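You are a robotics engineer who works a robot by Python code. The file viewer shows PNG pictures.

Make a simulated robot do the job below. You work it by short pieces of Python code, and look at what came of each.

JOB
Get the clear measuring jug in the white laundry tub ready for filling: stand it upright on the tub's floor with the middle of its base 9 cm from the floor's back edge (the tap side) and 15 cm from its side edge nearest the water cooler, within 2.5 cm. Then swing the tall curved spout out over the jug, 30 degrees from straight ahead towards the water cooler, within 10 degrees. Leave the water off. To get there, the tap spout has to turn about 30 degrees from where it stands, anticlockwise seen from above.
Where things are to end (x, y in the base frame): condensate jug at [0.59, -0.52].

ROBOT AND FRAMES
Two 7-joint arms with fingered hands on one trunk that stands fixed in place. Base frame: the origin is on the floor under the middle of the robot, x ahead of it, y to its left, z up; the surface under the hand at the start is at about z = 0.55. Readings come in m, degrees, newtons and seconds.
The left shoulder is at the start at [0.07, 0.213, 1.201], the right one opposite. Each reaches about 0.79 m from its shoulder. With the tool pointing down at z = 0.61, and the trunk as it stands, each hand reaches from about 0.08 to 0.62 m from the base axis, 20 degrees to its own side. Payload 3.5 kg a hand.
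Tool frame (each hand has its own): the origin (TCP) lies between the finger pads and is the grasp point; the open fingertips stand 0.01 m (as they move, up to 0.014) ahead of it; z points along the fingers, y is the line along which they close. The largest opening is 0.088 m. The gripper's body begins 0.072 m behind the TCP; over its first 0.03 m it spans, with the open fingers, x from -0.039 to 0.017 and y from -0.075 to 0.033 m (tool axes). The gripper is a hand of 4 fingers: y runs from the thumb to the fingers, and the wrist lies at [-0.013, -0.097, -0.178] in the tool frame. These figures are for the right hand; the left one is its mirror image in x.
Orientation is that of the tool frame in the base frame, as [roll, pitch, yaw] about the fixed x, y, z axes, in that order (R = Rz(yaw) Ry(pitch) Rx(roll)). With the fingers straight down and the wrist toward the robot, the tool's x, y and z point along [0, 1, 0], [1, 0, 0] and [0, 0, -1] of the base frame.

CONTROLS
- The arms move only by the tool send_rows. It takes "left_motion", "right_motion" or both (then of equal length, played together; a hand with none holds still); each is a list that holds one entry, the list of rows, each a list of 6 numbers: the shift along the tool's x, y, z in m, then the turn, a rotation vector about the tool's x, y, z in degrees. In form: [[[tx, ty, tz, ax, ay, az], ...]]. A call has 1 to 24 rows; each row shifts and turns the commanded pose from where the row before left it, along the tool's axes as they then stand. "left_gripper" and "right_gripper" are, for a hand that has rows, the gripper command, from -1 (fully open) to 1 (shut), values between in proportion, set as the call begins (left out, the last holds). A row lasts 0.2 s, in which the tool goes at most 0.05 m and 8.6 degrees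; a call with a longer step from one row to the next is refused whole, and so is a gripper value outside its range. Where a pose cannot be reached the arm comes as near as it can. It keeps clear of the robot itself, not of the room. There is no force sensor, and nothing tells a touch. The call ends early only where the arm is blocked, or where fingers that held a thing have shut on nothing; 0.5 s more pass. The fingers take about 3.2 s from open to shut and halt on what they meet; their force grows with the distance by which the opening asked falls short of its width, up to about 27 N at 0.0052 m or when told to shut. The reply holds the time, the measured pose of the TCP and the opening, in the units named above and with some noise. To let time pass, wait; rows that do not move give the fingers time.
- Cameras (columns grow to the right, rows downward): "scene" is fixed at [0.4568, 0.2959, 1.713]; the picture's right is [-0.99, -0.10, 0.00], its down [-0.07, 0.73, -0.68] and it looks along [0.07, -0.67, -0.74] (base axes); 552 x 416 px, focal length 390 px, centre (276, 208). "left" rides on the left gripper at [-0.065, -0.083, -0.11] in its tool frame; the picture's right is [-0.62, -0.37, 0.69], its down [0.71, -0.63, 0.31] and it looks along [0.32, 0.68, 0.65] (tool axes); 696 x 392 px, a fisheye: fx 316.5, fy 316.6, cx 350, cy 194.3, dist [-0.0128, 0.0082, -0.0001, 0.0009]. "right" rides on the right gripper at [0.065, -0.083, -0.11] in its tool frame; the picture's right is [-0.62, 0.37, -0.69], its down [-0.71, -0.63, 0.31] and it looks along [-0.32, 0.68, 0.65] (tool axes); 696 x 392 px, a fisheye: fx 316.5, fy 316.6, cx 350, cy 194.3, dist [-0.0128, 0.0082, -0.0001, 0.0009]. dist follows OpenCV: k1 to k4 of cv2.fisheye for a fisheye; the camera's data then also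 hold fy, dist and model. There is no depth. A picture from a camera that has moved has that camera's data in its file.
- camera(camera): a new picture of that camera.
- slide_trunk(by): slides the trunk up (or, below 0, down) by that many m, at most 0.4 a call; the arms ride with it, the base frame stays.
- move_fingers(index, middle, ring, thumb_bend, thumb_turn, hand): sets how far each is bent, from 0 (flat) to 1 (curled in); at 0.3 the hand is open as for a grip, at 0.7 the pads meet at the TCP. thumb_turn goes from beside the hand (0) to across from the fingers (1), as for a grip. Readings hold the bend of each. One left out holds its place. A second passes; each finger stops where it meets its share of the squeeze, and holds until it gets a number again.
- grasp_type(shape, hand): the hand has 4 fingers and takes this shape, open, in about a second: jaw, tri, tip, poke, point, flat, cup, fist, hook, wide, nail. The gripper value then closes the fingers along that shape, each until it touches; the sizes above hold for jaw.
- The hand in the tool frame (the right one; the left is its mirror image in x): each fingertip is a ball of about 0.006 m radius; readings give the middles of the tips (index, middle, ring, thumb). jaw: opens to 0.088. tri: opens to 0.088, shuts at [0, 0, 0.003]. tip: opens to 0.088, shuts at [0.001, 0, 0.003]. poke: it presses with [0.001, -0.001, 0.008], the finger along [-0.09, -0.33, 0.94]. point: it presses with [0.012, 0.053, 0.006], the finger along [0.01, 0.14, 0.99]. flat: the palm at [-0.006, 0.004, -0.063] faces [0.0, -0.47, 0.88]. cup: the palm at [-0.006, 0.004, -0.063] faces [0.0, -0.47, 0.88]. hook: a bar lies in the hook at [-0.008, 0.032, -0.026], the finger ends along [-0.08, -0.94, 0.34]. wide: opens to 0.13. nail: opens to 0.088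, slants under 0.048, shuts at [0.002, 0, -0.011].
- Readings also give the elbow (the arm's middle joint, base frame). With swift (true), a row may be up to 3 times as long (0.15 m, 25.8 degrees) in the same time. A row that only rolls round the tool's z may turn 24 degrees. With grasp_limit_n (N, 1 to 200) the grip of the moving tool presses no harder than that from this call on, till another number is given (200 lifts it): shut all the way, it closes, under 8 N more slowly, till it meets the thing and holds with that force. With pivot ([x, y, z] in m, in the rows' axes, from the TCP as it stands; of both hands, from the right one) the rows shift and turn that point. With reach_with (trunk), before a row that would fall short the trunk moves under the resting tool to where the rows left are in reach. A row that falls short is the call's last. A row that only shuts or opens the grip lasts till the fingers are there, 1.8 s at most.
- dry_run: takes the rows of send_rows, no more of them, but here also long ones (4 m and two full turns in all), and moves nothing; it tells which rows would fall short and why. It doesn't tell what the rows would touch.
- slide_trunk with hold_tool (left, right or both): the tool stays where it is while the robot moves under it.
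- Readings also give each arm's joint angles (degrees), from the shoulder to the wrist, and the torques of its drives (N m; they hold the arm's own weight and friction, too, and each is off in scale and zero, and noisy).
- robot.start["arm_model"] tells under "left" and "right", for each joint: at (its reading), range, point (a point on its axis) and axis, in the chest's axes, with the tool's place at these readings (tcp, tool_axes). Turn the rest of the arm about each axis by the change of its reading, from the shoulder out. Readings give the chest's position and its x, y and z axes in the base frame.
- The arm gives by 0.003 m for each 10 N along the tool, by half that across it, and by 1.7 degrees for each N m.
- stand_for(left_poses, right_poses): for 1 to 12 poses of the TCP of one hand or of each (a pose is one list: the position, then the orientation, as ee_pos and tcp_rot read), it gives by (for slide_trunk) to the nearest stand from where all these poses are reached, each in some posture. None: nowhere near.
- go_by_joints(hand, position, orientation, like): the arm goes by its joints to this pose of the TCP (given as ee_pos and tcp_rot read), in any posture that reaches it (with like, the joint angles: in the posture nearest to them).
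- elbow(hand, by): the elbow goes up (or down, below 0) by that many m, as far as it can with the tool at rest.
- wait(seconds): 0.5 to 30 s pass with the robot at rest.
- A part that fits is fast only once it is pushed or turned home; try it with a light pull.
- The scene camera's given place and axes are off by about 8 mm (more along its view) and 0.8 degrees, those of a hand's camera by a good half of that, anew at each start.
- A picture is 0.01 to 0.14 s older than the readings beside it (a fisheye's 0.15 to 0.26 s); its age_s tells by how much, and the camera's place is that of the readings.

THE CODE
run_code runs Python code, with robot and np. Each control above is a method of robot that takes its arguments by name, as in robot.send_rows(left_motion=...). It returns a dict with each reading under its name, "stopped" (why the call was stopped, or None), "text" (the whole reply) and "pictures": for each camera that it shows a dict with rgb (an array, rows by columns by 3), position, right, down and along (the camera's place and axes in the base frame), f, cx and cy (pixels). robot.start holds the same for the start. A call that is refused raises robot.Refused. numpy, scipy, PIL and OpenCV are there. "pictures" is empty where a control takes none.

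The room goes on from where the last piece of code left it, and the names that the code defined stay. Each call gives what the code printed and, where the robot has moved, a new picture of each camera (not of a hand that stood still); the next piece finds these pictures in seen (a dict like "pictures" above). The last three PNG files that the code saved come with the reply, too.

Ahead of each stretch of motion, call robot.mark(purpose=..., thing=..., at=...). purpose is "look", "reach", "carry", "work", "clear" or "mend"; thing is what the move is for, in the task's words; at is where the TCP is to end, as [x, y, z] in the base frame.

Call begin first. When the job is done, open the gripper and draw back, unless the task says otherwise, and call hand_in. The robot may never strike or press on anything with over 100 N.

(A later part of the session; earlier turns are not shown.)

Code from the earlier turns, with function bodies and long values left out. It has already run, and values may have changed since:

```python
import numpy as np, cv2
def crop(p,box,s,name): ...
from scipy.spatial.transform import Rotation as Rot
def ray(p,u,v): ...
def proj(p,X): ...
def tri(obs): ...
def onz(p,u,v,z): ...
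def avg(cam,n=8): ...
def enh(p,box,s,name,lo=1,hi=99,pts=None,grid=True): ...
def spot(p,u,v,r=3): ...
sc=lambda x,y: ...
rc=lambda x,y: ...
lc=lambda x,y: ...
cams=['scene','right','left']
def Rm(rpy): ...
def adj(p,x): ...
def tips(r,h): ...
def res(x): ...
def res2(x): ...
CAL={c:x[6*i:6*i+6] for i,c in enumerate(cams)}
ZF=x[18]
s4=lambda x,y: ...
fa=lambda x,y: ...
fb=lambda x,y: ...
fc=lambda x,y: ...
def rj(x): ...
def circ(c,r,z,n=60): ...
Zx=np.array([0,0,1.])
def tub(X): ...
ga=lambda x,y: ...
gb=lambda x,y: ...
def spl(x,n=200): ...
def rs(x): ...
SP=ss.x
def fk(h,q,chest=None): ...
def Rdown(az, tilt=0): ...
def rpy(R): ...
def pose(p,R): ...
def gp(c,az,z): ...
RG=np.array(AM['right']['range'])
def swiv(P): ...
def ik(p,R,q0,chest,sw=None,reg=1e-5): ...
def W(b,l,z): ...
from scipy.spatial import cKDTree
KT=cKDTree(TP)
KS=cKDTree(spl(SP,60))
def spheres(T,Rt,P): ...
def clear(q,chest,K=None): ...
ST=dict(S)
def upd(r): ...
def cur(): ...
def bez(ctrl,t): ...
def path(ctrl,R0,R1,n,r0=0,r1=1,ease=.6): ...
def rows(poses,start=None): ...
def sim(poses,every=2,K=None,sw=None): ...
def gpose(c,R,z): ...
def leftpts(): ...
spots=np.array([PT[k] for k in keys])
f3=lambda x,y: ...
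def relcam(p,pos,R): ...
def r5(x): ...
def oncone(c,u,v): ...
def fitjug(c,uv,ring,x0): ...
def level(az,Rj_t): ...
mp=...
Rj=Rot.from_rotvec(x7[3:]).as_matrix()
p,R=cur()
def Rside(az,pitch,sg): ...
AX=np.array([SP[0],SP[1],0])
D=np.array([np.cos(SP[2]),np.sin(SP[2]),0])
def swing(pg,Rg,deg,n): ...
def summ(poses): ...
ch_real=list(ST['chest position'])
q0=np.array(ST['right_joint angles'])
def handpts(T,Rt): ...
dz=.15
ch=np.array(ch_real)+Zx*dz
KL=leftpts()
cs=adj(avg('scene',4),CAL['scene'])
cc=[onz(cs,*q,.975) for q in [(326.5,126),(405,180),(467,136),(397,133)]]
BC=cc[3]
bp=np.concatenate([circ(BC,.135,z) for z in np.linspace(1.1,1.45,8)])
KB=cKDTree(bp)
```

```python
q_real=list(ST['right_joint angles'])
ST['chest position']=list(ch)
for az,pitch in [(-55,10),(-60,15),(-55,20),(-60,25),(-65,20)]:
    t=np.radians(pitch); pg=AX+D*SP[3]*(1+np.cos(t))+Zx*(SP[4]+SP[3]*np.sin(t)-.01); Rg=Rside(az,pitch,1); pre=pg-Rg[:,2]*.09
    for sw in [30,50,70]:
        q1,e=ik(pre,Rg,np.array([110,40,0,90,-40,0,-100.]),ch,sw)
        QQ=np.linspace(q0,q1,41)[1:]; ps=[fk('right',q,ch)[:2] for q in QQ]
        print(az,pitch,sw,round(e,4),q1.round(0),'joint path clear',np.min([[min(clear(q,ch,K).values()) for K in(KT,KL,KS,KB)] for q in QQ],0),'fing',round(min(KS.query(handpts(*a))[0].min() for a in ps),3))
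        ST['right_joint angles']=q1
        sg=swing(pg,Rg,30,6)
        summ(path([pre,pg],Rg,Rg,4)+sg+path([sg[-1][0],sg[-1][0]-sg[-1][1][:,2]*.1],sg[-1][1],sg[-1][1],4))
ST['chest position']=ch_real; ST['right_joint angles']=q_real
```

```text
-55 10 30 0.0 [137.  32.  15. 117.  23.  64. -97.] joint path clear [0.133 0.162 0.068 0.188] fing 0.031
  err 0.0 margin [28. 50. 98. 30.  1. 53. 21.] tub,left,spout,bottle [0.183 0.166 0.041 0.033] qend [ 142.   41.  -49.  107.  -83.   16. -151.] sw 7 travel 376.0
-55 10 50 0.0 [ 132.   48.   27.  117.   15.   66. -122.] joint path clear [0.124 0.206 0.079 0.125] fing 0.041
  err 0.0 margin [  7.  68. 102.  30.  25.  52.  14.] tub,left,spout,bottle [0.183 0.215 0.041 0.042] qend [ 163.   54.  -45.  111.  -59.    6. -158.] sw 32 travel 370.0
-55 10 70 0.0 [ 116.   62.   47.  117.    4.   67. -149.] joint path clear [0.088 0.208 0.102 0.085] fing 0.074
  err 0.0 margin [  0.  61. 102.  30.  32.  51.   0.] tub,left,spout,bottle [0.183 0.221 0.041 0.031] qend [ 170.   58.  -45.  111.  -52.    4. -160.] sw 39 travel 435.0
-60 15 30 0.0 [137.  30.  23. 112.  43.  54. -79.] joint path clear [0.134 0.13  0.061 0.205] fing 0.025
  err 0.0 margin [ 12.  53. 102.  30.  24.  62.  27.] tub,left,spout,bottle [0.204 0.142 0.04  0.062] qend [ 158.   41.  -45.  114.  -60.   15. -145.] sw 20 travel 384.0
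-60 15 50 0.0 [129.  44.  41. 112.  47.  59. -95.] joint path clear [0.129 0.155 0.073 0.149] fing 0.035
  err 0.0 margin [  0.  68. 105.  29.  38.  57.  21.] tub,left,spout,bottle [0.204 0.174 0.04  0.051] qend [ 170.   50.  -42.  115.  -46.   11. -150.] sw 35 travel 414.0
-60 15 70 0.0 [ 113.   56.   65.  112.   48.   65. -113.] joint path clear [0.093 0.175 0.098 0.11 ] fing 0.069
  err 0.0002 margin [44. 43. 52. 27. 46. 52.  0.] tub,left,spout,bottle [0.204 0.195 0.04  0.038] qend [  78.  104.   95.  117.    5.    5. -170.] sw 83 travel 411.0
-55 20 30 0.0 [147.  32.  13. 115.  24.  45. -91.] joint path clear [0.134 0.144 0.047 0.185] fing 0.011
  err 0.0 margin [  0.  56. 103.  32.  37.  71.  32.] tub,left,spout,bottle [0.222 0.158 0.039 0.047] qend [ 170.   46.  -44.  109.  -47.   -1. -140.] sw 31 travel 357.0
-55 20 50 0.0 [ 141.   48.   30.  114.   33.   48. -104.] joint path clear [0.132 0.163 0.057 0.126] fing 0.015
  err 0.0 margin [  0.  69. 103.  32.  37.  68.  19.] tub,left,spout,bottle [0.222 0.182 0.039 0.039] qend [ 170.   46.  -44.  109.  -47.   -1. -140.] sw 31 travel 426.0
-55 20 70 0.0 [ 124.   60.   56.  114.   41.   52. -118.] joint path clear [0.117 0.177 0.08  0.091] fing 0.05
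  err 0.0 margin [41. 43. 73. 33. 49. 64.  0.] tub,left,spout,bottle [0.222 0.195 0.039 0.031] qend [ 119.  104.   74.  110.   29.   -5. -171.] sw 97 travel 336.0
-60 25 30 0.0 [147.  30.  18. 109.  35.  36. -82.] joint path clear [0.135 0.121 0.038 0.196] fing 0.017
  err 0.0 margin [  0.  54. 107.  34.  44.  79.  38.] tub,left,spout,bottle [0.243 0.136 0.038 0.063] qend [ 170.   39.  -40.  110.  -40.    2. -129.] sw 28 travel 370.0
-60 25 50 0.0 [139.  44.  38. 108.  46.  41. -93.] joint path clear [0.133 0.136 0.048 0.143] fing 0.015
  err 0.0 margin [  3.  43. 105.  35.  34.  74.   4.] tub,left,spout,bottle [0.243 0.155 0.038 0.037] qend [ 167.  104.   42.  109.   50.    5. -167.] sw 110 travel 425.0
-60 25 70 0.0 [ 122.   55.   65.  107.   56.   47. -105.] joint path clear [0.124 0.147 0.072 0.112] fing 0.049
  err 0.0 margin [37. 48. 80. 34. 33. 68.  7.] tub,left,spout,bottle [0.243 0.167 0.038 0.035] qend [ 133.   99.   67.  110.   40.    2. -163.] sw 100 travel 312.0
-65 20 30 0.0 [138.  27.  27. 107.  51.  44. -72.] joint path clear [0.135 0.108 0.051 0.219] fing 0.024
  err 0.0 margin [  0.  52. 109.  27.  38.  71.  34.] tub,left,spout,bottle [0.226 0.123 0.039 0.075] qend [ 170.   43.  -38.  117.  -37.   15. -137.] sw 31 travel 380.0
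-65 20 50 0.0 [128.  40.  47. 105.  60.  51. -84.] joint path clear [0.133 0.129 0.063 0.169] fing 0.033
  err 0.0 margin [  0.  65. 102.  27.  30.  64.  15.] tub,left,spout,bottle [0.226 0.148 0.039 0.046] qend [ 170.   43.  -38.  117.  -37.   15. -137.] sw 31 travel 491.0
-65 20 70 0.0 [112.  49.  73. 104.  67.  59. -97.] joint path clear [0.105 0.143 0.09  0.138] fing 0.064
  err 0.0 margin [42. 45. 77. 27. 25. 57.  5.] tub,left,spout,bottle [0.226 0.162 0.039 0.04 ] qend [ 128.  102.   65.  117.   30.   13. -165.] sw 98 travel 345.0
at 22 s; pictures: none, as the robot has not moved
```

```python
ST['chest position']=list(ch); rng=np.random.default_rng(0)
for az,pitch in [(-25,10),(-15,10),(-5,10),(-15,20)]:
    t=np.radians(pitch); pg=AX+D*SP[3]*(1+np.cos(t))+Zx*(SP[4]+SP[3]*np.sin(t)-.01); Rg=Rside(az,pitch,-1); pre=pg-Rg[:,2]*.08
    sols={}
    for k in range(40):
        q1,e=ik(pre,Rg,rng.uniform(RG[:,0],RG[:,1])*.8,ch)
        if e<1e-4:
            m=np.minimum(q1-RG[:,0],RG[:,1]-q1).min(); s=int(round(swiv(fk('right',q1,ch)[2])/25)*25)
            if m>5 and(s not in sols or sols[s][0]<m): sols[s]=(m,q1)
    for s in sorted(sols):
        if s<-30 or s>130: continue
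        q1=sols[s][1]
        QQ=np.linspace(q0,q1,31)[1:]; ps=[fk('right',q,ch)[:2] for q in QQ]
        print(az,pitch,s,q1.round(0),'joint path clear',np.min([[min(clear(q,ch,K).values()) for K in(KT,KL,KS,KB)] for q in QQ],0),'fing',round(min(KS.query(handpts(*a))[0].min() for a in ps),3))
        ST['right_joint angles']=q1
        sg=swing(pg,Rg,30,6)
        summ(path([pre,pg],Rg,Rg,4)+sg+path([sg[-1][0],sg[-1][0]-sg[-1][1][:,2]*.1],sg[-1][1],sg[-1][1],4))
    ST['right_joint angles']=q_real; p1=p+Zx*dz
    print(' cartesian'); summ(path([p1,p1+Zx*.12,pre-Rg[:,2]*.02-Zx*.06,pre],R,Rg,18)+path([pre,pg],Rg,Rg,4)+swing(pg,Rg,30,6))
ST['chest position']=ch_real; ST['right_joint angles']=q_real
```

```text
-25 10 -25 [121.  -6.   4. 101.  76.  16. 150.] joint path clear [0.136 0.024 0.089 0.257] fing 0.069
  err 0.0 margin [48. 18. 88. 24. 10. 42. 25.] tub,left,spout,bottle [0.243 0.031 0.042 0.139] qend [112.  -4. -59. 120. -14.  73. 124.] sw -53 travel 362.0
-25 10 0 [121.  -4.   7. 100.  78.  18. 149.] joint path clear [0.136 0.03  0.089 0.257] fing 0.07
  err 0.0 margin [47. 20. 88. 24.  8. 42. 26.] tub,left,spout,bottle [0.243 0.037 0.042 0.139] qend [112.  -3. -59. 120. -16.  73. 122.] sw -52 travel 369.0
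 cartesian
  err 0.0 margin [50. 46.  8. 37.  2.  0. 97.] tub,left,spout,bottle [0.127 0.194 0.042 0.046] qend [120.  78.  33. 101. -14.  52.   5.] sw 70 travel 1032.0
-15 10 -25 [123. -11.  -9. 111.  61.  27. 156.] joint path clear [0.136 0.008 0.095 0.258] fing 0.068
  err 0.0 margin [48. 13. 66. 32. 25. 30. 19.] tub,left,spout,bottle [0.239 0.014 0.042 0.094] qend [ 88.  -4. -81. 112. -27.  85. 139.] sw -82 travel 366.0
-15 10 50 [110.  49.  29. 109. -71. 106. -29.] joint path clear [0.124 0.221 0.083 0.131] fing 0.019
  err 0.0 margin [ 66.  42.  30.  32.   9.  11. 124.] tub,left,spout,bottle [0.206 0.226 0.042 0.041] qend [ 41. 105. 107. 112. -23.  31.  -1.] sw 66 travel 472.0
-15 10 75 [ 78.  66.  88. 114.   1. 100.   7.] joint path clear [0.064 0.222 0.114 0.075] fing 0.052
  err 0.0 margin [ 83.  42.  58.  32.  69.  17. 163.] tub,left,spout,bottle [0.233 0.226 0.042 0.044] qend [ 87. 105.  73. 112. -13.  29.  -9.] sw 80 travel 236.0
-15 10 100 [ 71.  66.  98. 114.  10. 100.  11.] joint path clear [0.051 0.222 0.116 0.075] fing 0.057
  err 0.0 margin [ 75.  41.  50.  32.  69.  17. 157.] tub,left,spout,bottle [0.234 0.226 0.042 0.044] qend [ 95. 106.  67. 112. -11.  29. -11.] sw 83 travel 293.0
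 cartesian
  err 0.0 margin [ 59.  46.  29.  30.  27.  14. 123.] tub,left,spout,bottle [0.126 0.214 0.042 0.045] qend [111.  84.  45.  98. -15.  35.  -2.] sw 75 travel 842.0
-5 10 -25 [124.  -8. -15. 115.  53.  44. 153.] joint path clear [0.135 0.014 0.093 0.257] fing 0.069
  err 0.0 margin [47. 16. 58. 32. 33. 21. 22.] tub,left,spout,bottle [0.236 0.018 0.042 0.051] qend [ 80.   5. -89. 101. -31.  94. 143.] sw -92 travel 364.0
-5 10 75 [103.  69.  48. 116. -42.  85. -19.] joint path clear [0.112 0.229 0.098 0.063] fing 0.038
  err 0.0 margin [ 78.  43.  56.  31.  45.  31. 152.] tub,left,spout,bottle [0.232 0.249 0.042 0.012] qend [ 67. 104.  88. 102. -16.  10.  -4.] sw 73 travel 266.0
 cartesian
  err 0.0 margin [ 46.  46.  71.  26.  53.  30. 131.] tub,left,spout,bottle [0.125 0.213 0.042 0.038] qend [111.  86.  45.  93. -15.  19.  -3.] sw 75 travel 617.0
-15 20 -25 [136.  -3.  -4. 111.  54.  22. 131.] joint path clear [0.137 0.025 0.069 0.257] fing 0.042
  err 0.0 margin [34. 20. 87. 34. 28. 70. 42.] tub,left,spout,bottle [0.275 0.024 0.04  0.074] qend [136.  18. -60. 110. -56.  44.  57.] sw -20 travel 372.0
-15 20 0 [136.   0.  -0. 110.  58.  24. 130.] joint path clear [0.137 0.038 0.068 0.256] fing 0.046
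  err 0.0 margin [31. 24. 89. 34. 28. 71. 44.] tub,left,spout,bottle [0.275 0.038 0.04  0.072] qend [139.  20. -58. 110. -53.  42.  55.] sw -15 travel 373.0
-15 20 25 [133.  20.  21. 107.  79.  34. 120.] joint path clear [0.134 0.106 0.075 0.253] fing 0.07
  err 0.0 margin [14. 41. 99. 32.  8. 71. 55.] tub,left,spout,bottle [0.275 0.11  0.04  0.066] qend [156.  33. -48. 112. -37.  35.  41.] sw 9 travel 396.0
-15 20 75 [ 97.  58.  61. 109. -68. 107. -55.] joint path clear [0.106 0.195 0.087 0.101] fing 0.02
  err 0.0 margin [78. 36.  0. 31.  7. 10. 95.] tub,left,spout,bottle [0.174 0.201 0.04  0.045] qend [ 32. 111. 130. 113.   3.  29.  10.] sw 65 travel 591.0
-15 20 100 [ 54.  62. 127. 114.  -4. 101. -24.] joint path clear [0.024 0.195 0.108 0.084] fing 0.046
  err 0.0 margin [ 95.  36.   0.  31.  66.  16. 149.] tub,left,spout,bottle [0.236 0.201 0.04  0.045] qend [ 32. 111. 130. 113.   3.  29.  10.] sw 66 travel 345.0
 cartesian
  err 0.0 margin [ 27.  45. 112.  36.   0.  57.  53.] tub,left,spout,bottle [0.127 0.115 0.04  0.129] qend [143.  38. -23.  99. -17.  37.  49.] sw 17 travel 710.0
at 22 s; pictures: none, as the robot has not moved
```

```python
p,R=cur()
robot.mark(purpose='clear',thing='clear measuring jug',at=(p+Zx*.15).round(3).tolist())
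upd(robot.slide_trunk(by=0.15))
c10=adj(avg('right',5),CAL['right'])
enh(c10,(100,150,400,392),3,'a.png',pts=np.r_[mp@Rj.T+[.587,-.519,ZF],spots])
p,R=cur(); q0=np.array(ST['right_joint angles']); ch=ST['chest position']; KL=leftpts()
PL={}
for az,pitch,sw in [(-20,22,15),(-25,25,10),(-20,28,15),(-15,22,15)]:
    t=np.radians(pitch); pg=AX+D*SP[3]*(1+np.cos(t))+Zx*(SP[4]+SP[3]*np.sin(t)-.005); Rg=Rside(az,pitch,-1); pre=pg-Rg[:,2]*.07
    q1,e=ik(pre,Rg,np.array([133,20,21,107,70,34,120.]),ch,sw)
    u=np.arange(1,23)/22; u=.5*u+.5*(1-np.cos(np.pi*u))/2
    T0,R0,_=fk('right',q0,ch)
    ps=[fk('right',q0+(q1-q0)*v,ch)[:2] for v in u]
    ps=[(a+(p-T0)*(1-v),Rot.from_matrix(b).as_matrix()) for (a,b),v in zip(ps,u)]
    rw=np.array(rows(ps)[0]); print(az,pitch,q1.round(0),e,np.linalg.norm(rw[:,:3],axis=1).max(),np.linalg.norm(rw[:,3:],axis=1).max(),'fing',round(min(KS.query(handpts(*a))[0].min() for a in ps),3))
    full=ps+path([pre,pg],Rg,Rg,4)+swing(pg,Rg,30,6); summ(full); PL[(az,pitch)]=(ps,pg,Rg)
    print(robot.dry_run(right_motion=rows(full[1::2]))['text'][:300])
print(np.array([a for a,b in PL[(-20,22)][0]]).round(3))
```

```text
stopped None t 24.1 pos [0.5589, -0.4767, 0.7825] rot [162.8, 3.7, 52.4] open 0.0394
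 q [86.5 21.5  0.  69.4 17.5 34.1 17.8] tq [15.7, 0.41, -0.92, -2.71, 0.49, 0.57, 0.06] elbow [0.3424, -0.322, 1.194] chest [0.0046, -0.0023, 1.2402] sw -8 {'upper': 0.284, 'fore': 0.141, 'wr': 0.135, 'palm': 0.13, 'cam': 0.151}
-20 22 [131.  17.  23. 100.  81.  26. 118.] 8.556490977470193e-07 0.023728121673731048 5.373102061966141 fing 0.061
  err 0.0 margin [ 23.  41. 111.  42.   0.  72.  56.] tub,left,spout,bottle [0.133 0.097 0.041 0.14 ] qend [147.  39. -16. 101.  -2.  38.  53.] sw 21 travel 625.0
every row is in reach
right fingertips at the last pose, as now bent (base frame): [[0.608, -0.543, 1.147], [0.603, -0.544, 1.134], [0.595, -0.546, 1.122], [0.596, -0.493, 1.142]]
-25 25 [132.  12.  21.  94.  80.  16. 115.] 1.4670764463692771e-06 0.024320094130762877 5.446332591539041 fing 0.051
  err 0.0 margin [ 23.  37. 112.  43.   0.  77.  59.] tub,left,spout,bottle [0.134 0.082 0.041 0.143] qend [147.  39.  -9. 100.  14.  37.  59.] sw 23 travel 594.0
every row is in reach
right fingertips at the last pose, as now bent (base frame): [[0.608, -0.545, 1.151], [0.602, -0.545, 1.138], [0.593, -0.546, 1.127], [0.6, -0.493, 1.147]]
-20 28 [136.  17.  21.  97.  76.  19. 106.] 1.3543929131198572e-06 0.024587648631141403 5.170256875274 fing 0.055
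  err 0.0 margin [ 18.  44. 112.  45.   0.  78.  69.] tub,left,spout,bottle [0.134 0.102 0.041 0.101] qend [152.  51.  -3.  98.  15.  31.  41.] sw 39 travel 579.0
every row is in reach
right fingertips at the last pose, as now bent (base frame): [[0.612, -0.545, 1.155], [0.606, -0.546, 1.143], [0.597, -0.548, 1.132], [0.6, -0.494, 1.151]]
-15 22 [135.  20.  19. 105.  74.  31. 115.] 3.328613562264168e-07 0.023538249994937536 5.222755188380612 fing 0.061
  err 0.0 margin [ 20.  45. 112.  41.   0.  70.  61.] tub,left,spout,bottle [0.133 0.117 0.041 0.11 ] qend [150.  46. -16.  99.  -8.  33.  40.] sw 29 travel 632.0
every row is in reach
right fingertips at the last pose, as now bent (base frame): [[0.61, -0.543, 1.146], [0.605, -0.544, 1.133], [0.597, -0.546, 1.122], [0.594, -0.493, 1.142]]
[[ 0.562 -0.475  0.79 ]
 [ 0.566 -0.473  0.798]
 [ 0.571 -0.471  0.809]
 [ 0.575 -0.468  0.821]
 [ 0.58  -0.465  0.835]
 [ 0.585 -0.461  0.85 ]
 [ 0.59  -0.457  0.867]
 [ 0.595 -0.453  0.886]
 [ 0.599 -0.449  0.906]
 [ 0.602 -0.445  0.927]
 [ 0.605 -0.441  0.95 ]
 [ 0.607 -0.437  0.973]
 [ 0.607 -0.434  0.996]
 [ 0.608 -0.43   1.02 ]
 [ 0.607 -0.427  1.043]
 [ 0.605 -0.424  1.065]
 [ 0.603 -0.422  1.087]
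 [ 0.6   -0.419  1.107]
 [ 0.597 -0.417  1.125]
 [ 0.594 -0.415  1.142]
 [ 0.591 -0.414  1.156]
 [ 0.588 -0.413  1.168]]
at 24 s; pictures: scene, right, left, a.png
```

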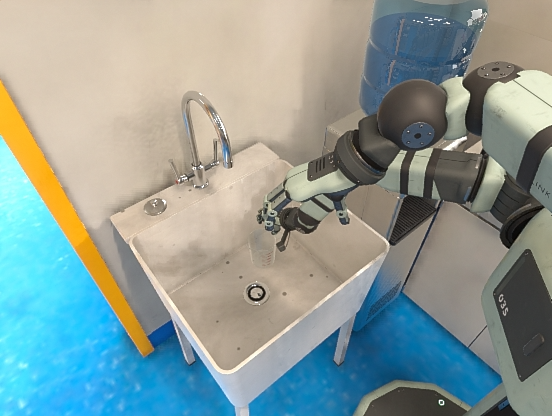

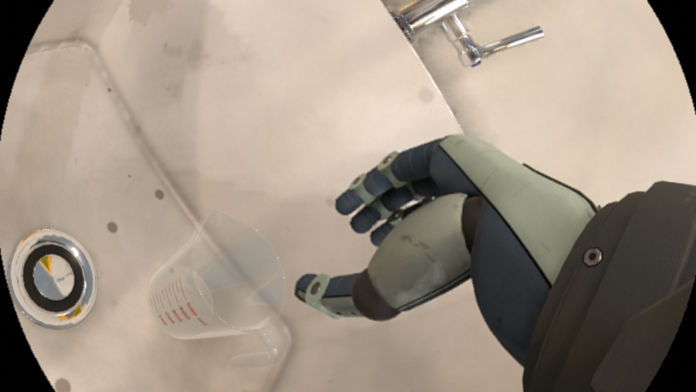

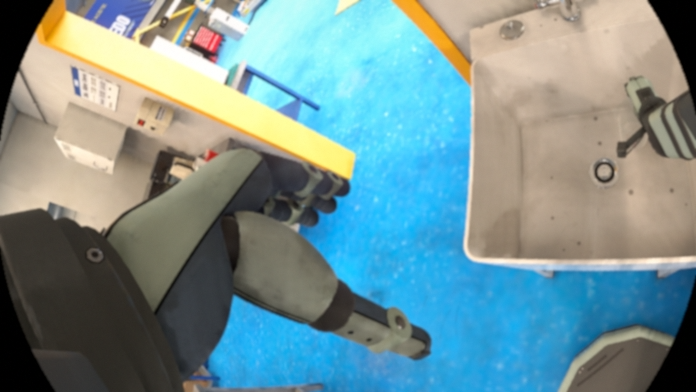

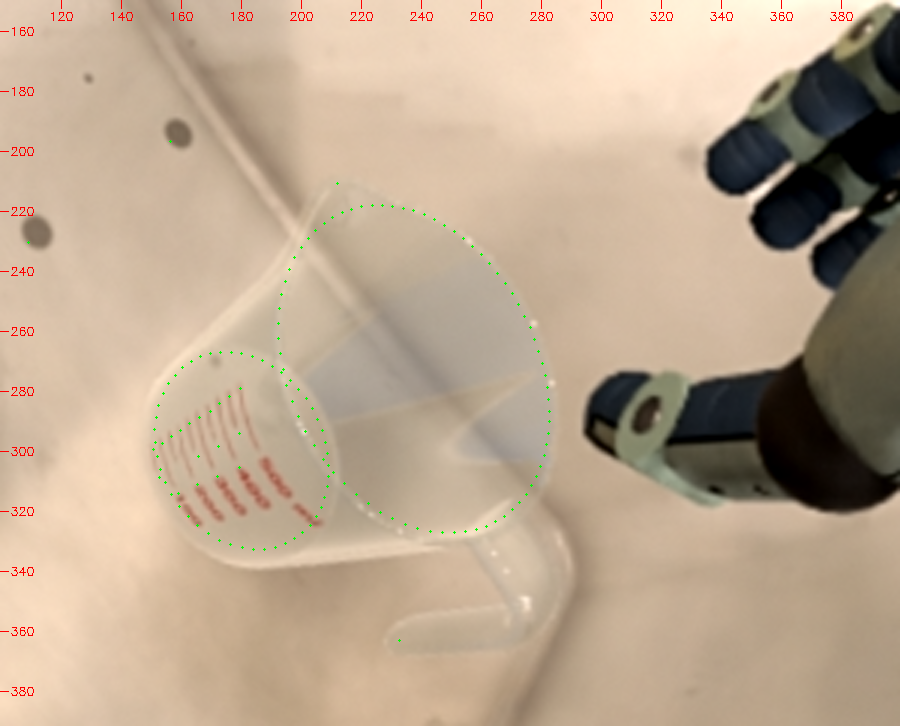

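```python
az,pitch,sw=-20,22,15
t=np.radians(pitch); pg=AX+D*SP[3]*(1+np.cos(t))+Zx*(SP[4]+SP[3]*np.sin(t)-.005); Rg=Rside(az,pitch,-1); pre=pg-Rg[:,2]*.06-Zx*.015
q1,e=ik(pre,Rg,np.array([133,20,21,107,70,34,120.]),ch,sw)
u=np.arange(1,19)/18; u=.5*u+.5*(1-np.cos(np.pi*u))/2
ps=[fk('right',q0+(q1-q0)*v,ch)[:2] for v in u]
ps=[(a+(p-T0)*(1-v)-np.array([.042,0,0])*np.sin(np.pi*v**1.5),Rot.from_matrix(b).as_matrix()) for (a,b),v in zip(ps,u)]
summ(ps); dmin=min(KS.query(np.r_[handpts(*a),[a[0]]])[0].min() for a in ps); print(dmin)
d=robot.dry_run(right_motion=rows(ps+path([pre,pg],Rg,Rg,3))); print(d['text'])
if 'every row is in reach' in d['text'] and dmin>.045:
    robot.mark(purpose='reach',thing='tall curved spout',at=pg.round(3).tolist())
    upd(robot.send_rows(right_motion=rows(ps),right_gripper=-0.5))
    C11={c:adj(avg(c,5),CAL[c]) for c in ['right','scene']}
    enh(C11['right'],(0,0,696,392),2,'a.png',pts=np.r_[spl(SP,30),tips(ST,'right')])
    enh(C11['scene'],(160,70,330,200),6,'b.png',pts=np.r_[spl(SP,20),tips(ST,'right')])
```

```text
err 0.0 margin [ 44.  44. 113.  46.   0.  71.  56.] tub,left,spout,bottle [0.133 0.108 0.095 0.208] qend [126.  21.  28.  96.  84.  31. 116.] sw 20 travel 313.0
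0.05402911610666075
every row is in reach
right fingertips at the last pose, as now bent (base frame): [[0.644, -0.461, 1.147], [0.639, -0.459, 1.134], [0.632, -0.456, 1.122], [0.659, -0.411, 1.142]]
stopped None t 28.2 pos [0.5973, -0.4161, 1.1515] rot [179.8, -67.8, -19.9] open 0.0639
 q [130.7   9.2  12.4  99.   70.5  20.9 121.3] tq [14.82, -1.24, 0.98, -3.29, 1.18, 0.4, 0.07] elbow [0.3101, -0.2566, 1.4117] chest [0.0043, -0.0024, 1.2408] sw 3 {'upper': 0.377, 'fore': 0.337, 'wr': 0.323, 'palm': 0.323, 'cam': 0.415}
at 28 s; pictures: scene, right, a.png, b.png
```

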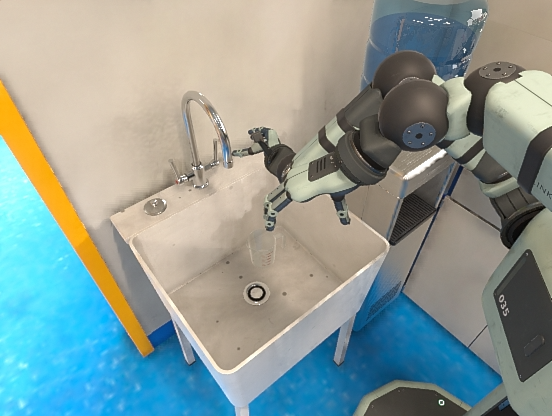

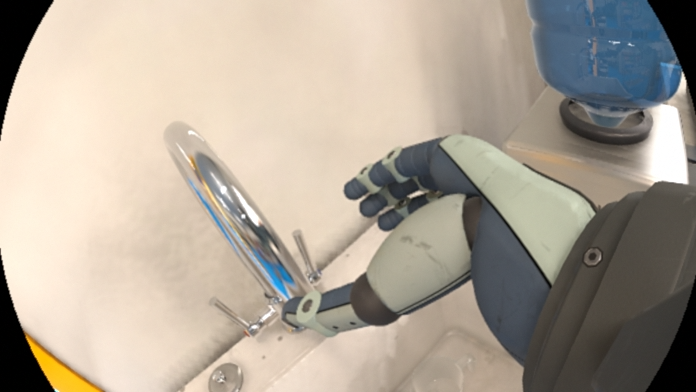

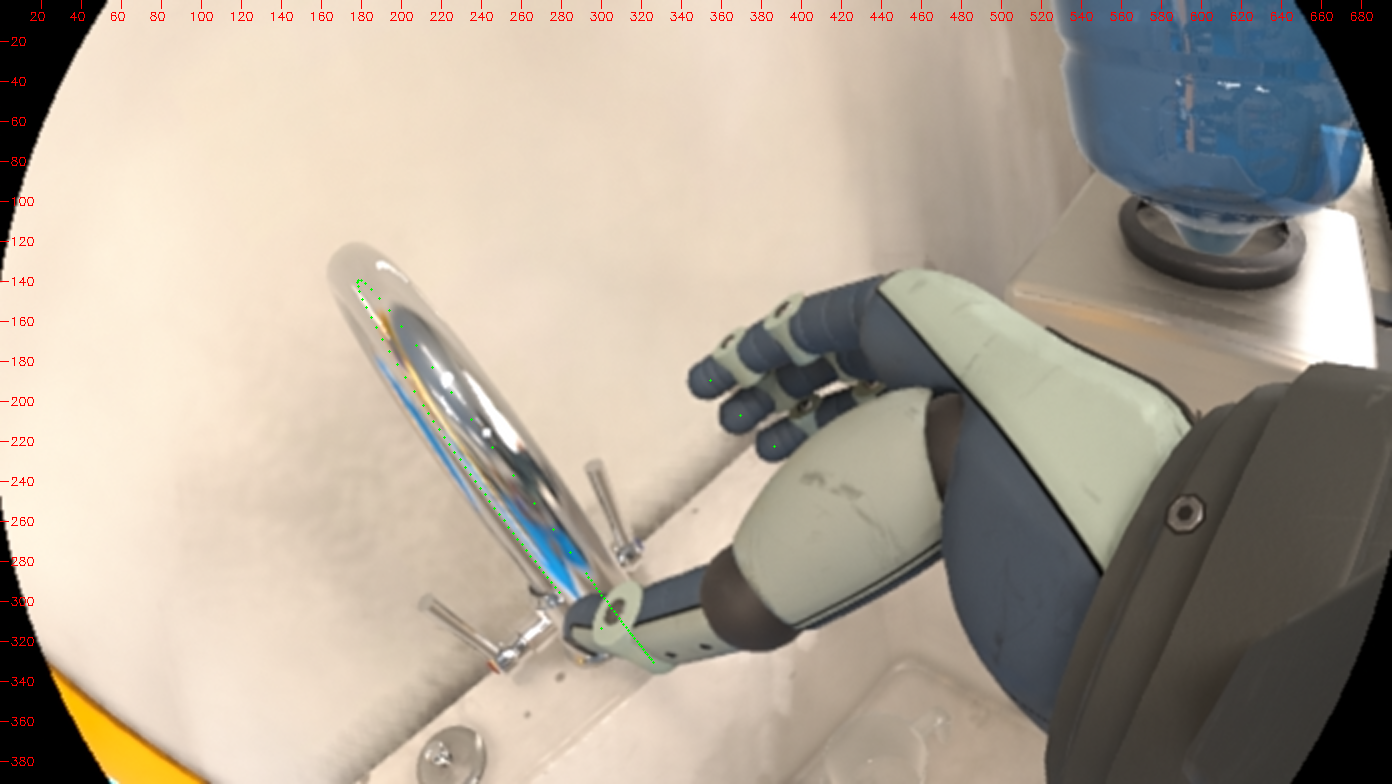

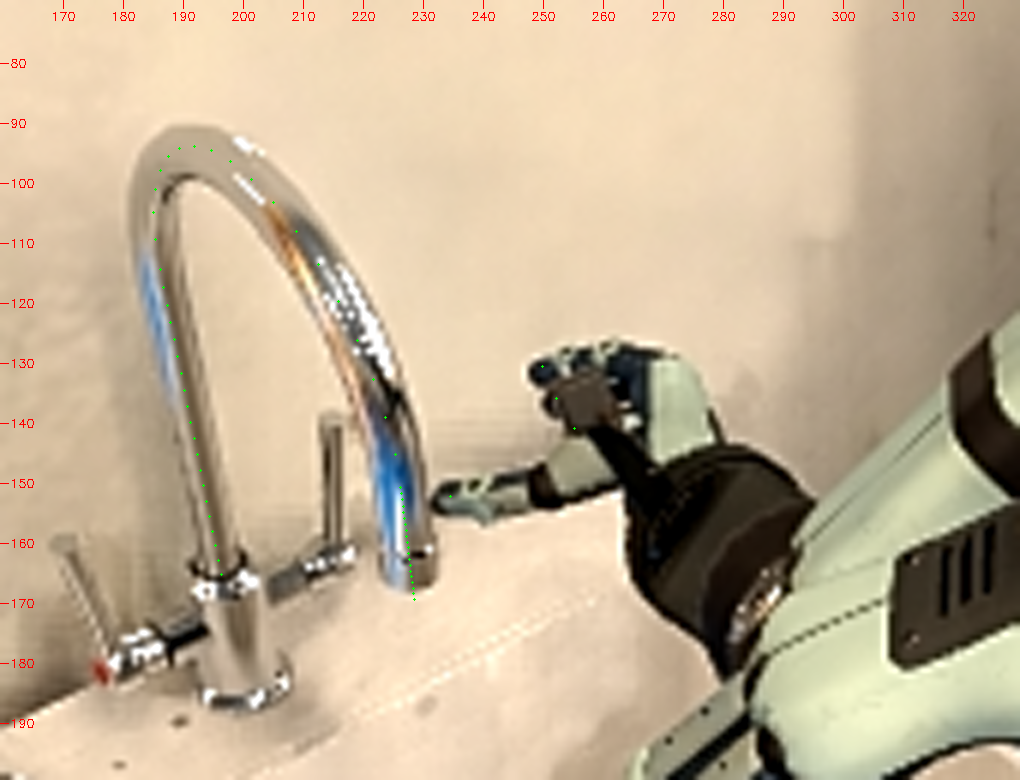

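```python
p,R=cur(); AX=np.array([.779,-.566,0])
pg2=pg+Rg[:,2]*.001
ps=path([p,pg2],R,Rg,4); sg=swing(pg2,Rg,30.5,10)
sim(ps+sg,1,KL); summ(ps+sg)
d=robot.dry_run(right_motion=rows(ps+sg)); print(d['text'])
q=np.array(ST['right_joint angles'])
for a,b in ps: q,e=ik(a,b,q,ST['chest position'])
if 'every row is in reach' in d['text'] and min(clear(q,ST['chest position'],KL).values())>.04:
    upd(robot.send_rows(right_motion=rows(ps)))
    upd(robot.send_rows(right_motion=[[[0]*6]],right_gripper=1,grasp_limit_n=16)); print(ST['right_fingertips'])
    c12=adj(avg('right',4),CAL['right'])
    enh(c12,(120,40,500,392),3,'a.png',pts=np.r_[spl(SP,30),tips(ST,'right')])
```

```text
0 [ 0.607 -0.42   1.15 ] 0.0 [129.   9.  12.  96.  69.  21. 119.] 2 {'upper': 0.071, 'fore': 0.071, 'wr': 0.123, 'palm': 0.195, 'cam': 0.229}
1 [ 0.624 -0.426  1.146] 0.0 [127.   9.  11.  90.  67.  20. 116.] 2 {'upper': 0.072, 'fore': 0.074, 'wr': 0.133, 'palm': 0.205, 'cam': 0.24}
2 [ 0.64  -0.432  1.143] 0.0 [124.   9.  10.  85.  65.  19. 113.] 1 {'upper': 0.074, 'fore': 0.077, 'wr': 0.144, 'palm': 0.215, 'cam': 0.252}
3 [ 0.65  -0.435  1.141] 0.0 [123.   9.  10.  81.  63.  18. 111.] 0 {'upper': 0.076, 'fore': 0.079, 'wr': 0.149, 'palm': 0.221, 'cam': 0.259}
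4 [ 0.646 -0.44   1.141] 0.0 [125.  11.   9.  85.  61.  21. 111.] 1 {'upper': 0.081, 'fore': 0.084, 'wr': 0.156, 'palm': 0.227, 'cam': 0.262}
5 [ 0.64  -0.446  1.141] 0.0 [127.  13.   8.  89.  58.  24. 109.] 2 {'upper': 0.09, 'fore': 0.093, 'wr': 0.165, 'palm': 0.235, 'cam': 0.266}
6 [ 0.634 -0.454  1.141] 0.0 [129.  15.   6.  93.  54.  29. 107.] 3 {'upper': 0.103, 'fore': 0.105, 'wr': 0.179, 'palm': 0.246, 'cam': 0.273}
7 [ 0.627 -0.463  1.141] 0.0 [132.  18.   2.  96.  47.  33. 103.] 5 {'upper': 0.119, 'fore': 0.12, 'wr': 0.199, 'palm': 0.262, 'cam': 0.282}
8 [ 0.62  -0.474  1.141] 0.0 [135.  20.  -2.  99.  38.  37.  97.] 5 {'upper': 0.136, 'fore': 0.137, 'wr': 0.224, 'palm': 0.28, 'cam': 0.294}
9 [ 0.614 -0.485  1.141] 0.0 [138.  23.  -8. 101.  28.  39.  89.] 6 {'upper': 0.152, 'fore': 0.154, 'wr': 0.246, 'palm': 0.3, 'cam': 0.308}
10 [ 0.609 -0.495  1.141] 0.0 [140.  24. -14. 102.  16.  40.  82.] 6 {'upper': 0.163, 'fore': 0.168, 'wr': 0.264, 'palm': 0.321, 'cam': 0.323}
11 [ 0.606 -0.505  1.141] 0.0 [141.  25. -19. 102.   6.  40.  75.] 5 {'upper': 0.172, 'fore': 0.178, 'wr': 0.283, 'palm': 0.339, 'cam': 0.337}
12 [ 0.603 -0.513  1.141] 0.0 [141.  27. -23. 101.  -3.  39.  69.] 5 {'upper': 0.178, 'fore': 0.186, 'wr': 0.3, 'palm': 0.351, 'cam': 0.348}
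13 [ 0.601 -0.519  1.141] 0.0 [141.  28. -26. 100.  -9.  38.  66.] 5 {'upper': 0.184, 'fore': 0.192, 'wr': 0.313, 'palm': 0.36, 'cam': 0.356}
  err 0.0 margin [ 29.  32. 121.  42.  15.  75.  53.] tub,left,spout,bottle [0.288 0.071 0.04  0.166] qend [141.  28. -26. 100.  -9.  38.  66.] sw 5 travel 275.0
every row is in reach
right fingertips at the last pose, as now bent (base frame): [[0.612, -0.556, 1.144], [0.607, -0.557, 1.131], [0.599, -0.558, 1.119], [0.595, -0.48, 1.138]]
stopped None t 29.5 pos [0.6487, -0.4353, 1.1404] rot [-179.8, -68.2, -20.4] open 0.0639
 q [123.3   9.2  10.4  82.2  63.9  18.8 111.6] tq [16.73, -1.62, 0.46, -4.05, 0.84, 0.6, 0.07] elbow [0.3311, -0.2532, 1.3755] chest [0.0046, -0.0026, 1.2409] sw 0 {'upper': 0.377, 'fore': 0.336, 'wr': 0.33, 'palm': 0.324, 'cam': 0.423}
stopped None t 32.1 pos [0.6488, -0.4355, 1.1404] rot [179.9, -68.2, -20.1] open 0.017
 q [123.3   9.2  10.3  82.1  63.9  18.8 111.5] tq [16.39, -1.92, 0.67, -4.37, 0.75, 0.49, 0.09] elbow [0.3308, -0.2551, 1.3755] chest [0.0047, -0.0028, 1.2409] sw 0 {'upper': 0.377, 'fore': 0.337, 'wr': 0.331, 'palm': 0.324, 'cam': 0.423}
[[0.0048, 0.0153, 0.0026], [-0.0101, 0.0144, 0.0026], [-0.0231, 0.013, 0.0002], [0.0008, -0.0161, 0.0022]]
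at 32 s; pictures: scene, right, a.png
```

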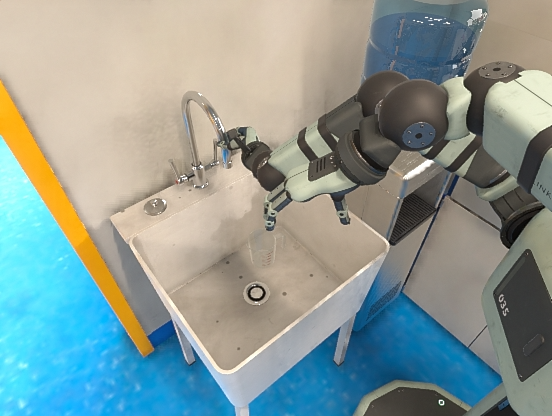

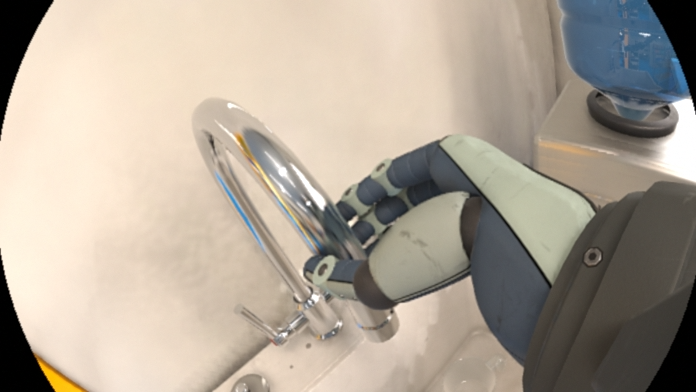

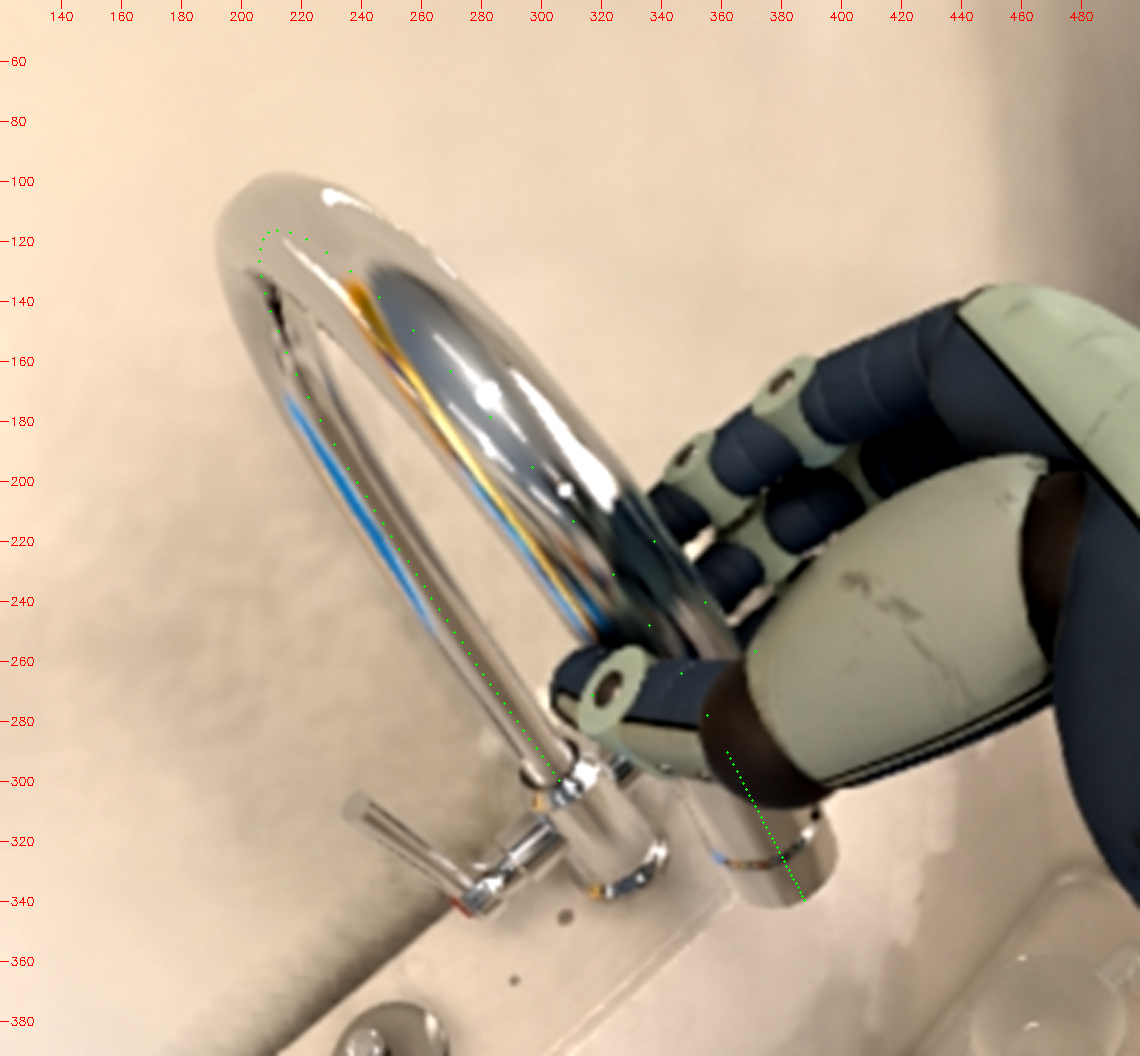

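```python
p,R=cur(); sg=swing(p,R,31,11)
robot.mark(purpose='work',thing='tall curved spout',at=sg[-1][0].round(3).tolist())
upd(robot.send_rows(right_motion=rows(sg))); print(ST['right_fingertips'],sg[-1][0])
C13={c:adj(avg(c,4),CAL[c]) for c in ['right','scene']}
SP2=SP.copy(); SP2[2]=np.radians(165.3)
enh(C13['right'],(120,40,500,392),3,'a.png',pts=np.r_[spl(SP2,30),tips(ST,'right')])
enh(C13['scene'],(160,70,330,200),6,'b.png',pts=np.r_[spl(SP2,20),tips(ST,'right')])
```

```text
stopped None t 34.7 pos [0.6008, -0.5215, 1.1395] rot [-179.7, -68.1, 10.9] open 0.0162
 q [142.3  29.5 -25.3 100.1  -9.9  37.8  62.4] tq [11.72, -5.7, 0.23, -3.6, -0.2, 0.25, -0.02] elbow [0.2429, -0.3669, 1.4243] chest [0.0043, -0.0026, 1.2397] sw 7 {'upper': 0.376, 'fore': 0.349, 'wr': 0.309, 'palm': 0.287, 'cam': 0.396}
[[0.004, 0.0136, 0.0026], [-0.0093, 0.0138, 0.003], [-0.0231, 0.013, 0.0002], [0.0008, -0.0161, 0.0022]] [ 0.60018435 -0.52119762  1.1404    ]
at 35 s; pictures: scene, right, a.png, b.png
```

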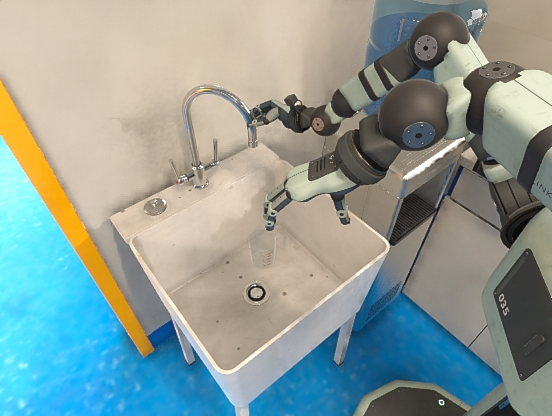

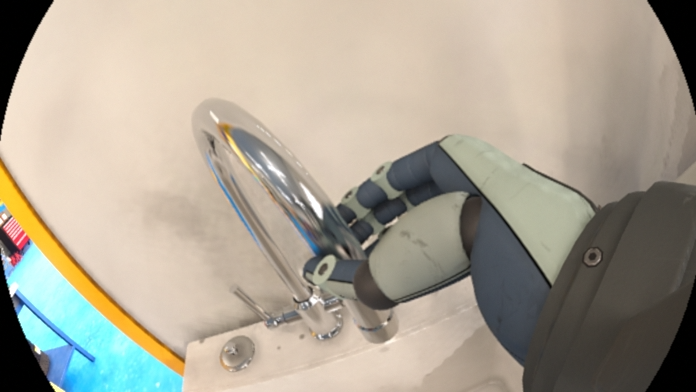

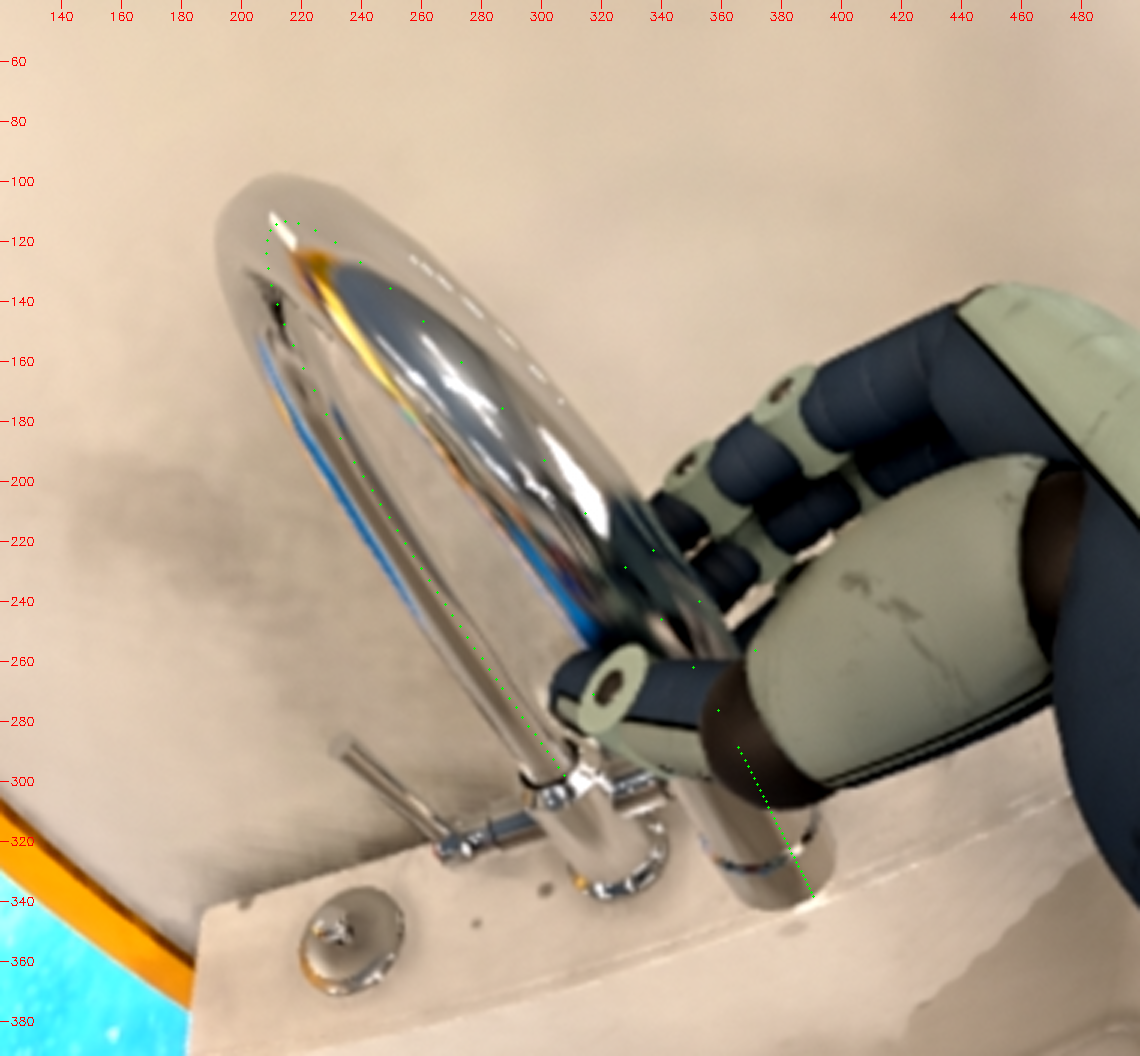

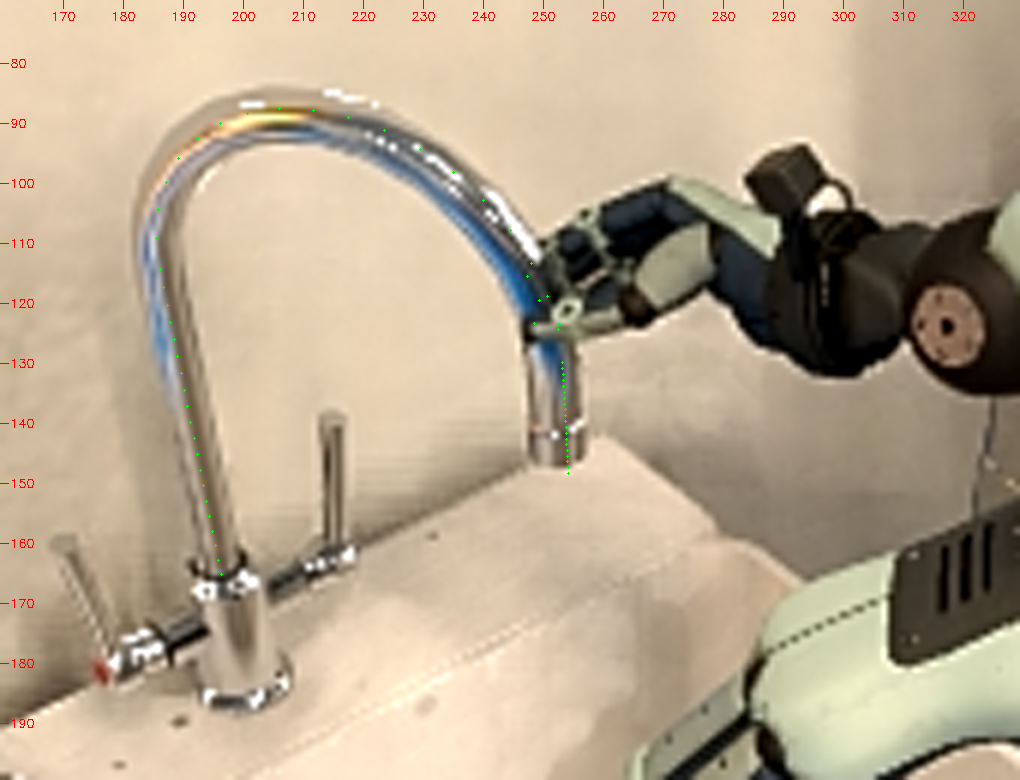

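```python
p,R=cur(); Re=Rot.from_euler('z',-12,degrees=True).as_matrix()@R
pe=p-R[:,2]*.115+np.array([0,.045,-.02])
ps=path([p,p-R[:,2]*.075,pe],R,Re,7,.3,1); summ(ps)
q=np.array(ST['right_joint angles']); mb=1
for a,b in ps:
    q,e=ik(a,b,q,ST['chest position']); mb=min(mb,min(clear(q,ST['chest position'],KB).values()))
d=robot.dry_run(right_motion=rows(ps)); print(d['text'],mb)
if 'every row is in reach' in d['text'] and mb>.07:
    robot.mark(purpose='clear',thing='tall curved spout',at=pe.round(3).tolist())
    upd(robot.send_rows(right_motion=[[[0.]*6]],right_gripper=-1))
    upd(robot.send_rows(right_motion=rows(ps)))
    CF={c:adj(avg(c,6),CAL[c]) for c in cams}
    jpts=mp@Rj.T+[.587,-.519,ZF]
    enh(CF['scene'],(150,70,330,310),5,'a.png',pts=np.r_[spl(SP2,20),jpts])
    enh(CF['right'],(0,0,696,392),2,'b.png',pts=np.r_[spl(SP2,30),jpts])
    enh(CF['left'],(520,0,696,200),5,'c.png',pts=jpts)
    tip=onz(CF['scene'],252.3,145,1.059); print('tip',tip,np.degrees(np.arctan2(*(tip-AX)[1::-1]))-135.3)
```

```text
err 0.0 margin [ 14.  44. 115.  17.  70.  65.  90.] tub,left,spout,bottle [0.285 0.185 0.123 0.138] qend [156.  21. -27. 127.  13.  50.  82.] sw 4 travel 124.0
every row is in reach
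right fingertips at the last pose, as now bent (base frame): [[0.5, -0.51, 1.165], [0.495, -0.509, 1.153], [0.488, -0.508, 1.141], [0.499, -0.48, 1.163]] 0.138
stopped None t 37.3 pos [0.6004, -0.5213, 1.1393] rot [-179.3, -68.1, 10.6] open 0.08
 q [142.3  29.5 -25.3 100.2  -9.9  37.8  62.4] tq [11.96, -6.76, 0.86, -4.33, -0.34, 0.62, 0.0] elbow [0.2429, -0.3669, 1.4243] chest [0.0042, -0.0023, 1.2397] sw 7 {'upper': 0.376, 'fore': 0.349, 'wr': 0.309, 'palm': 0.287, 'cam': 0.395}
stopped None t 39.5 pos [0.4973, -0.4951, 1.1642] rot [180.0, -68.4, -0.9] open 0.08
 q [156.8  22.4 -25.3 126.9  15.6  50.7  82.9] tq [8.86, -5.75, 0.66, -3.87, 0.06, 0.62, -0.02] elbow [0.2002, -0.3355, 1.4768] chest [0.0034, -0.0009, 1.2409] sw 6 {'upper': 0.378, 'fore': 0.378, 'wr': 0.327, 'palm': 0.296, 'cam': 0.407}
tip [ 0.59686248 -0.52234875  1.059     ] 31.222635711926387
at 51 s; pictures: scene, right, a.png, b.png, c.png
```

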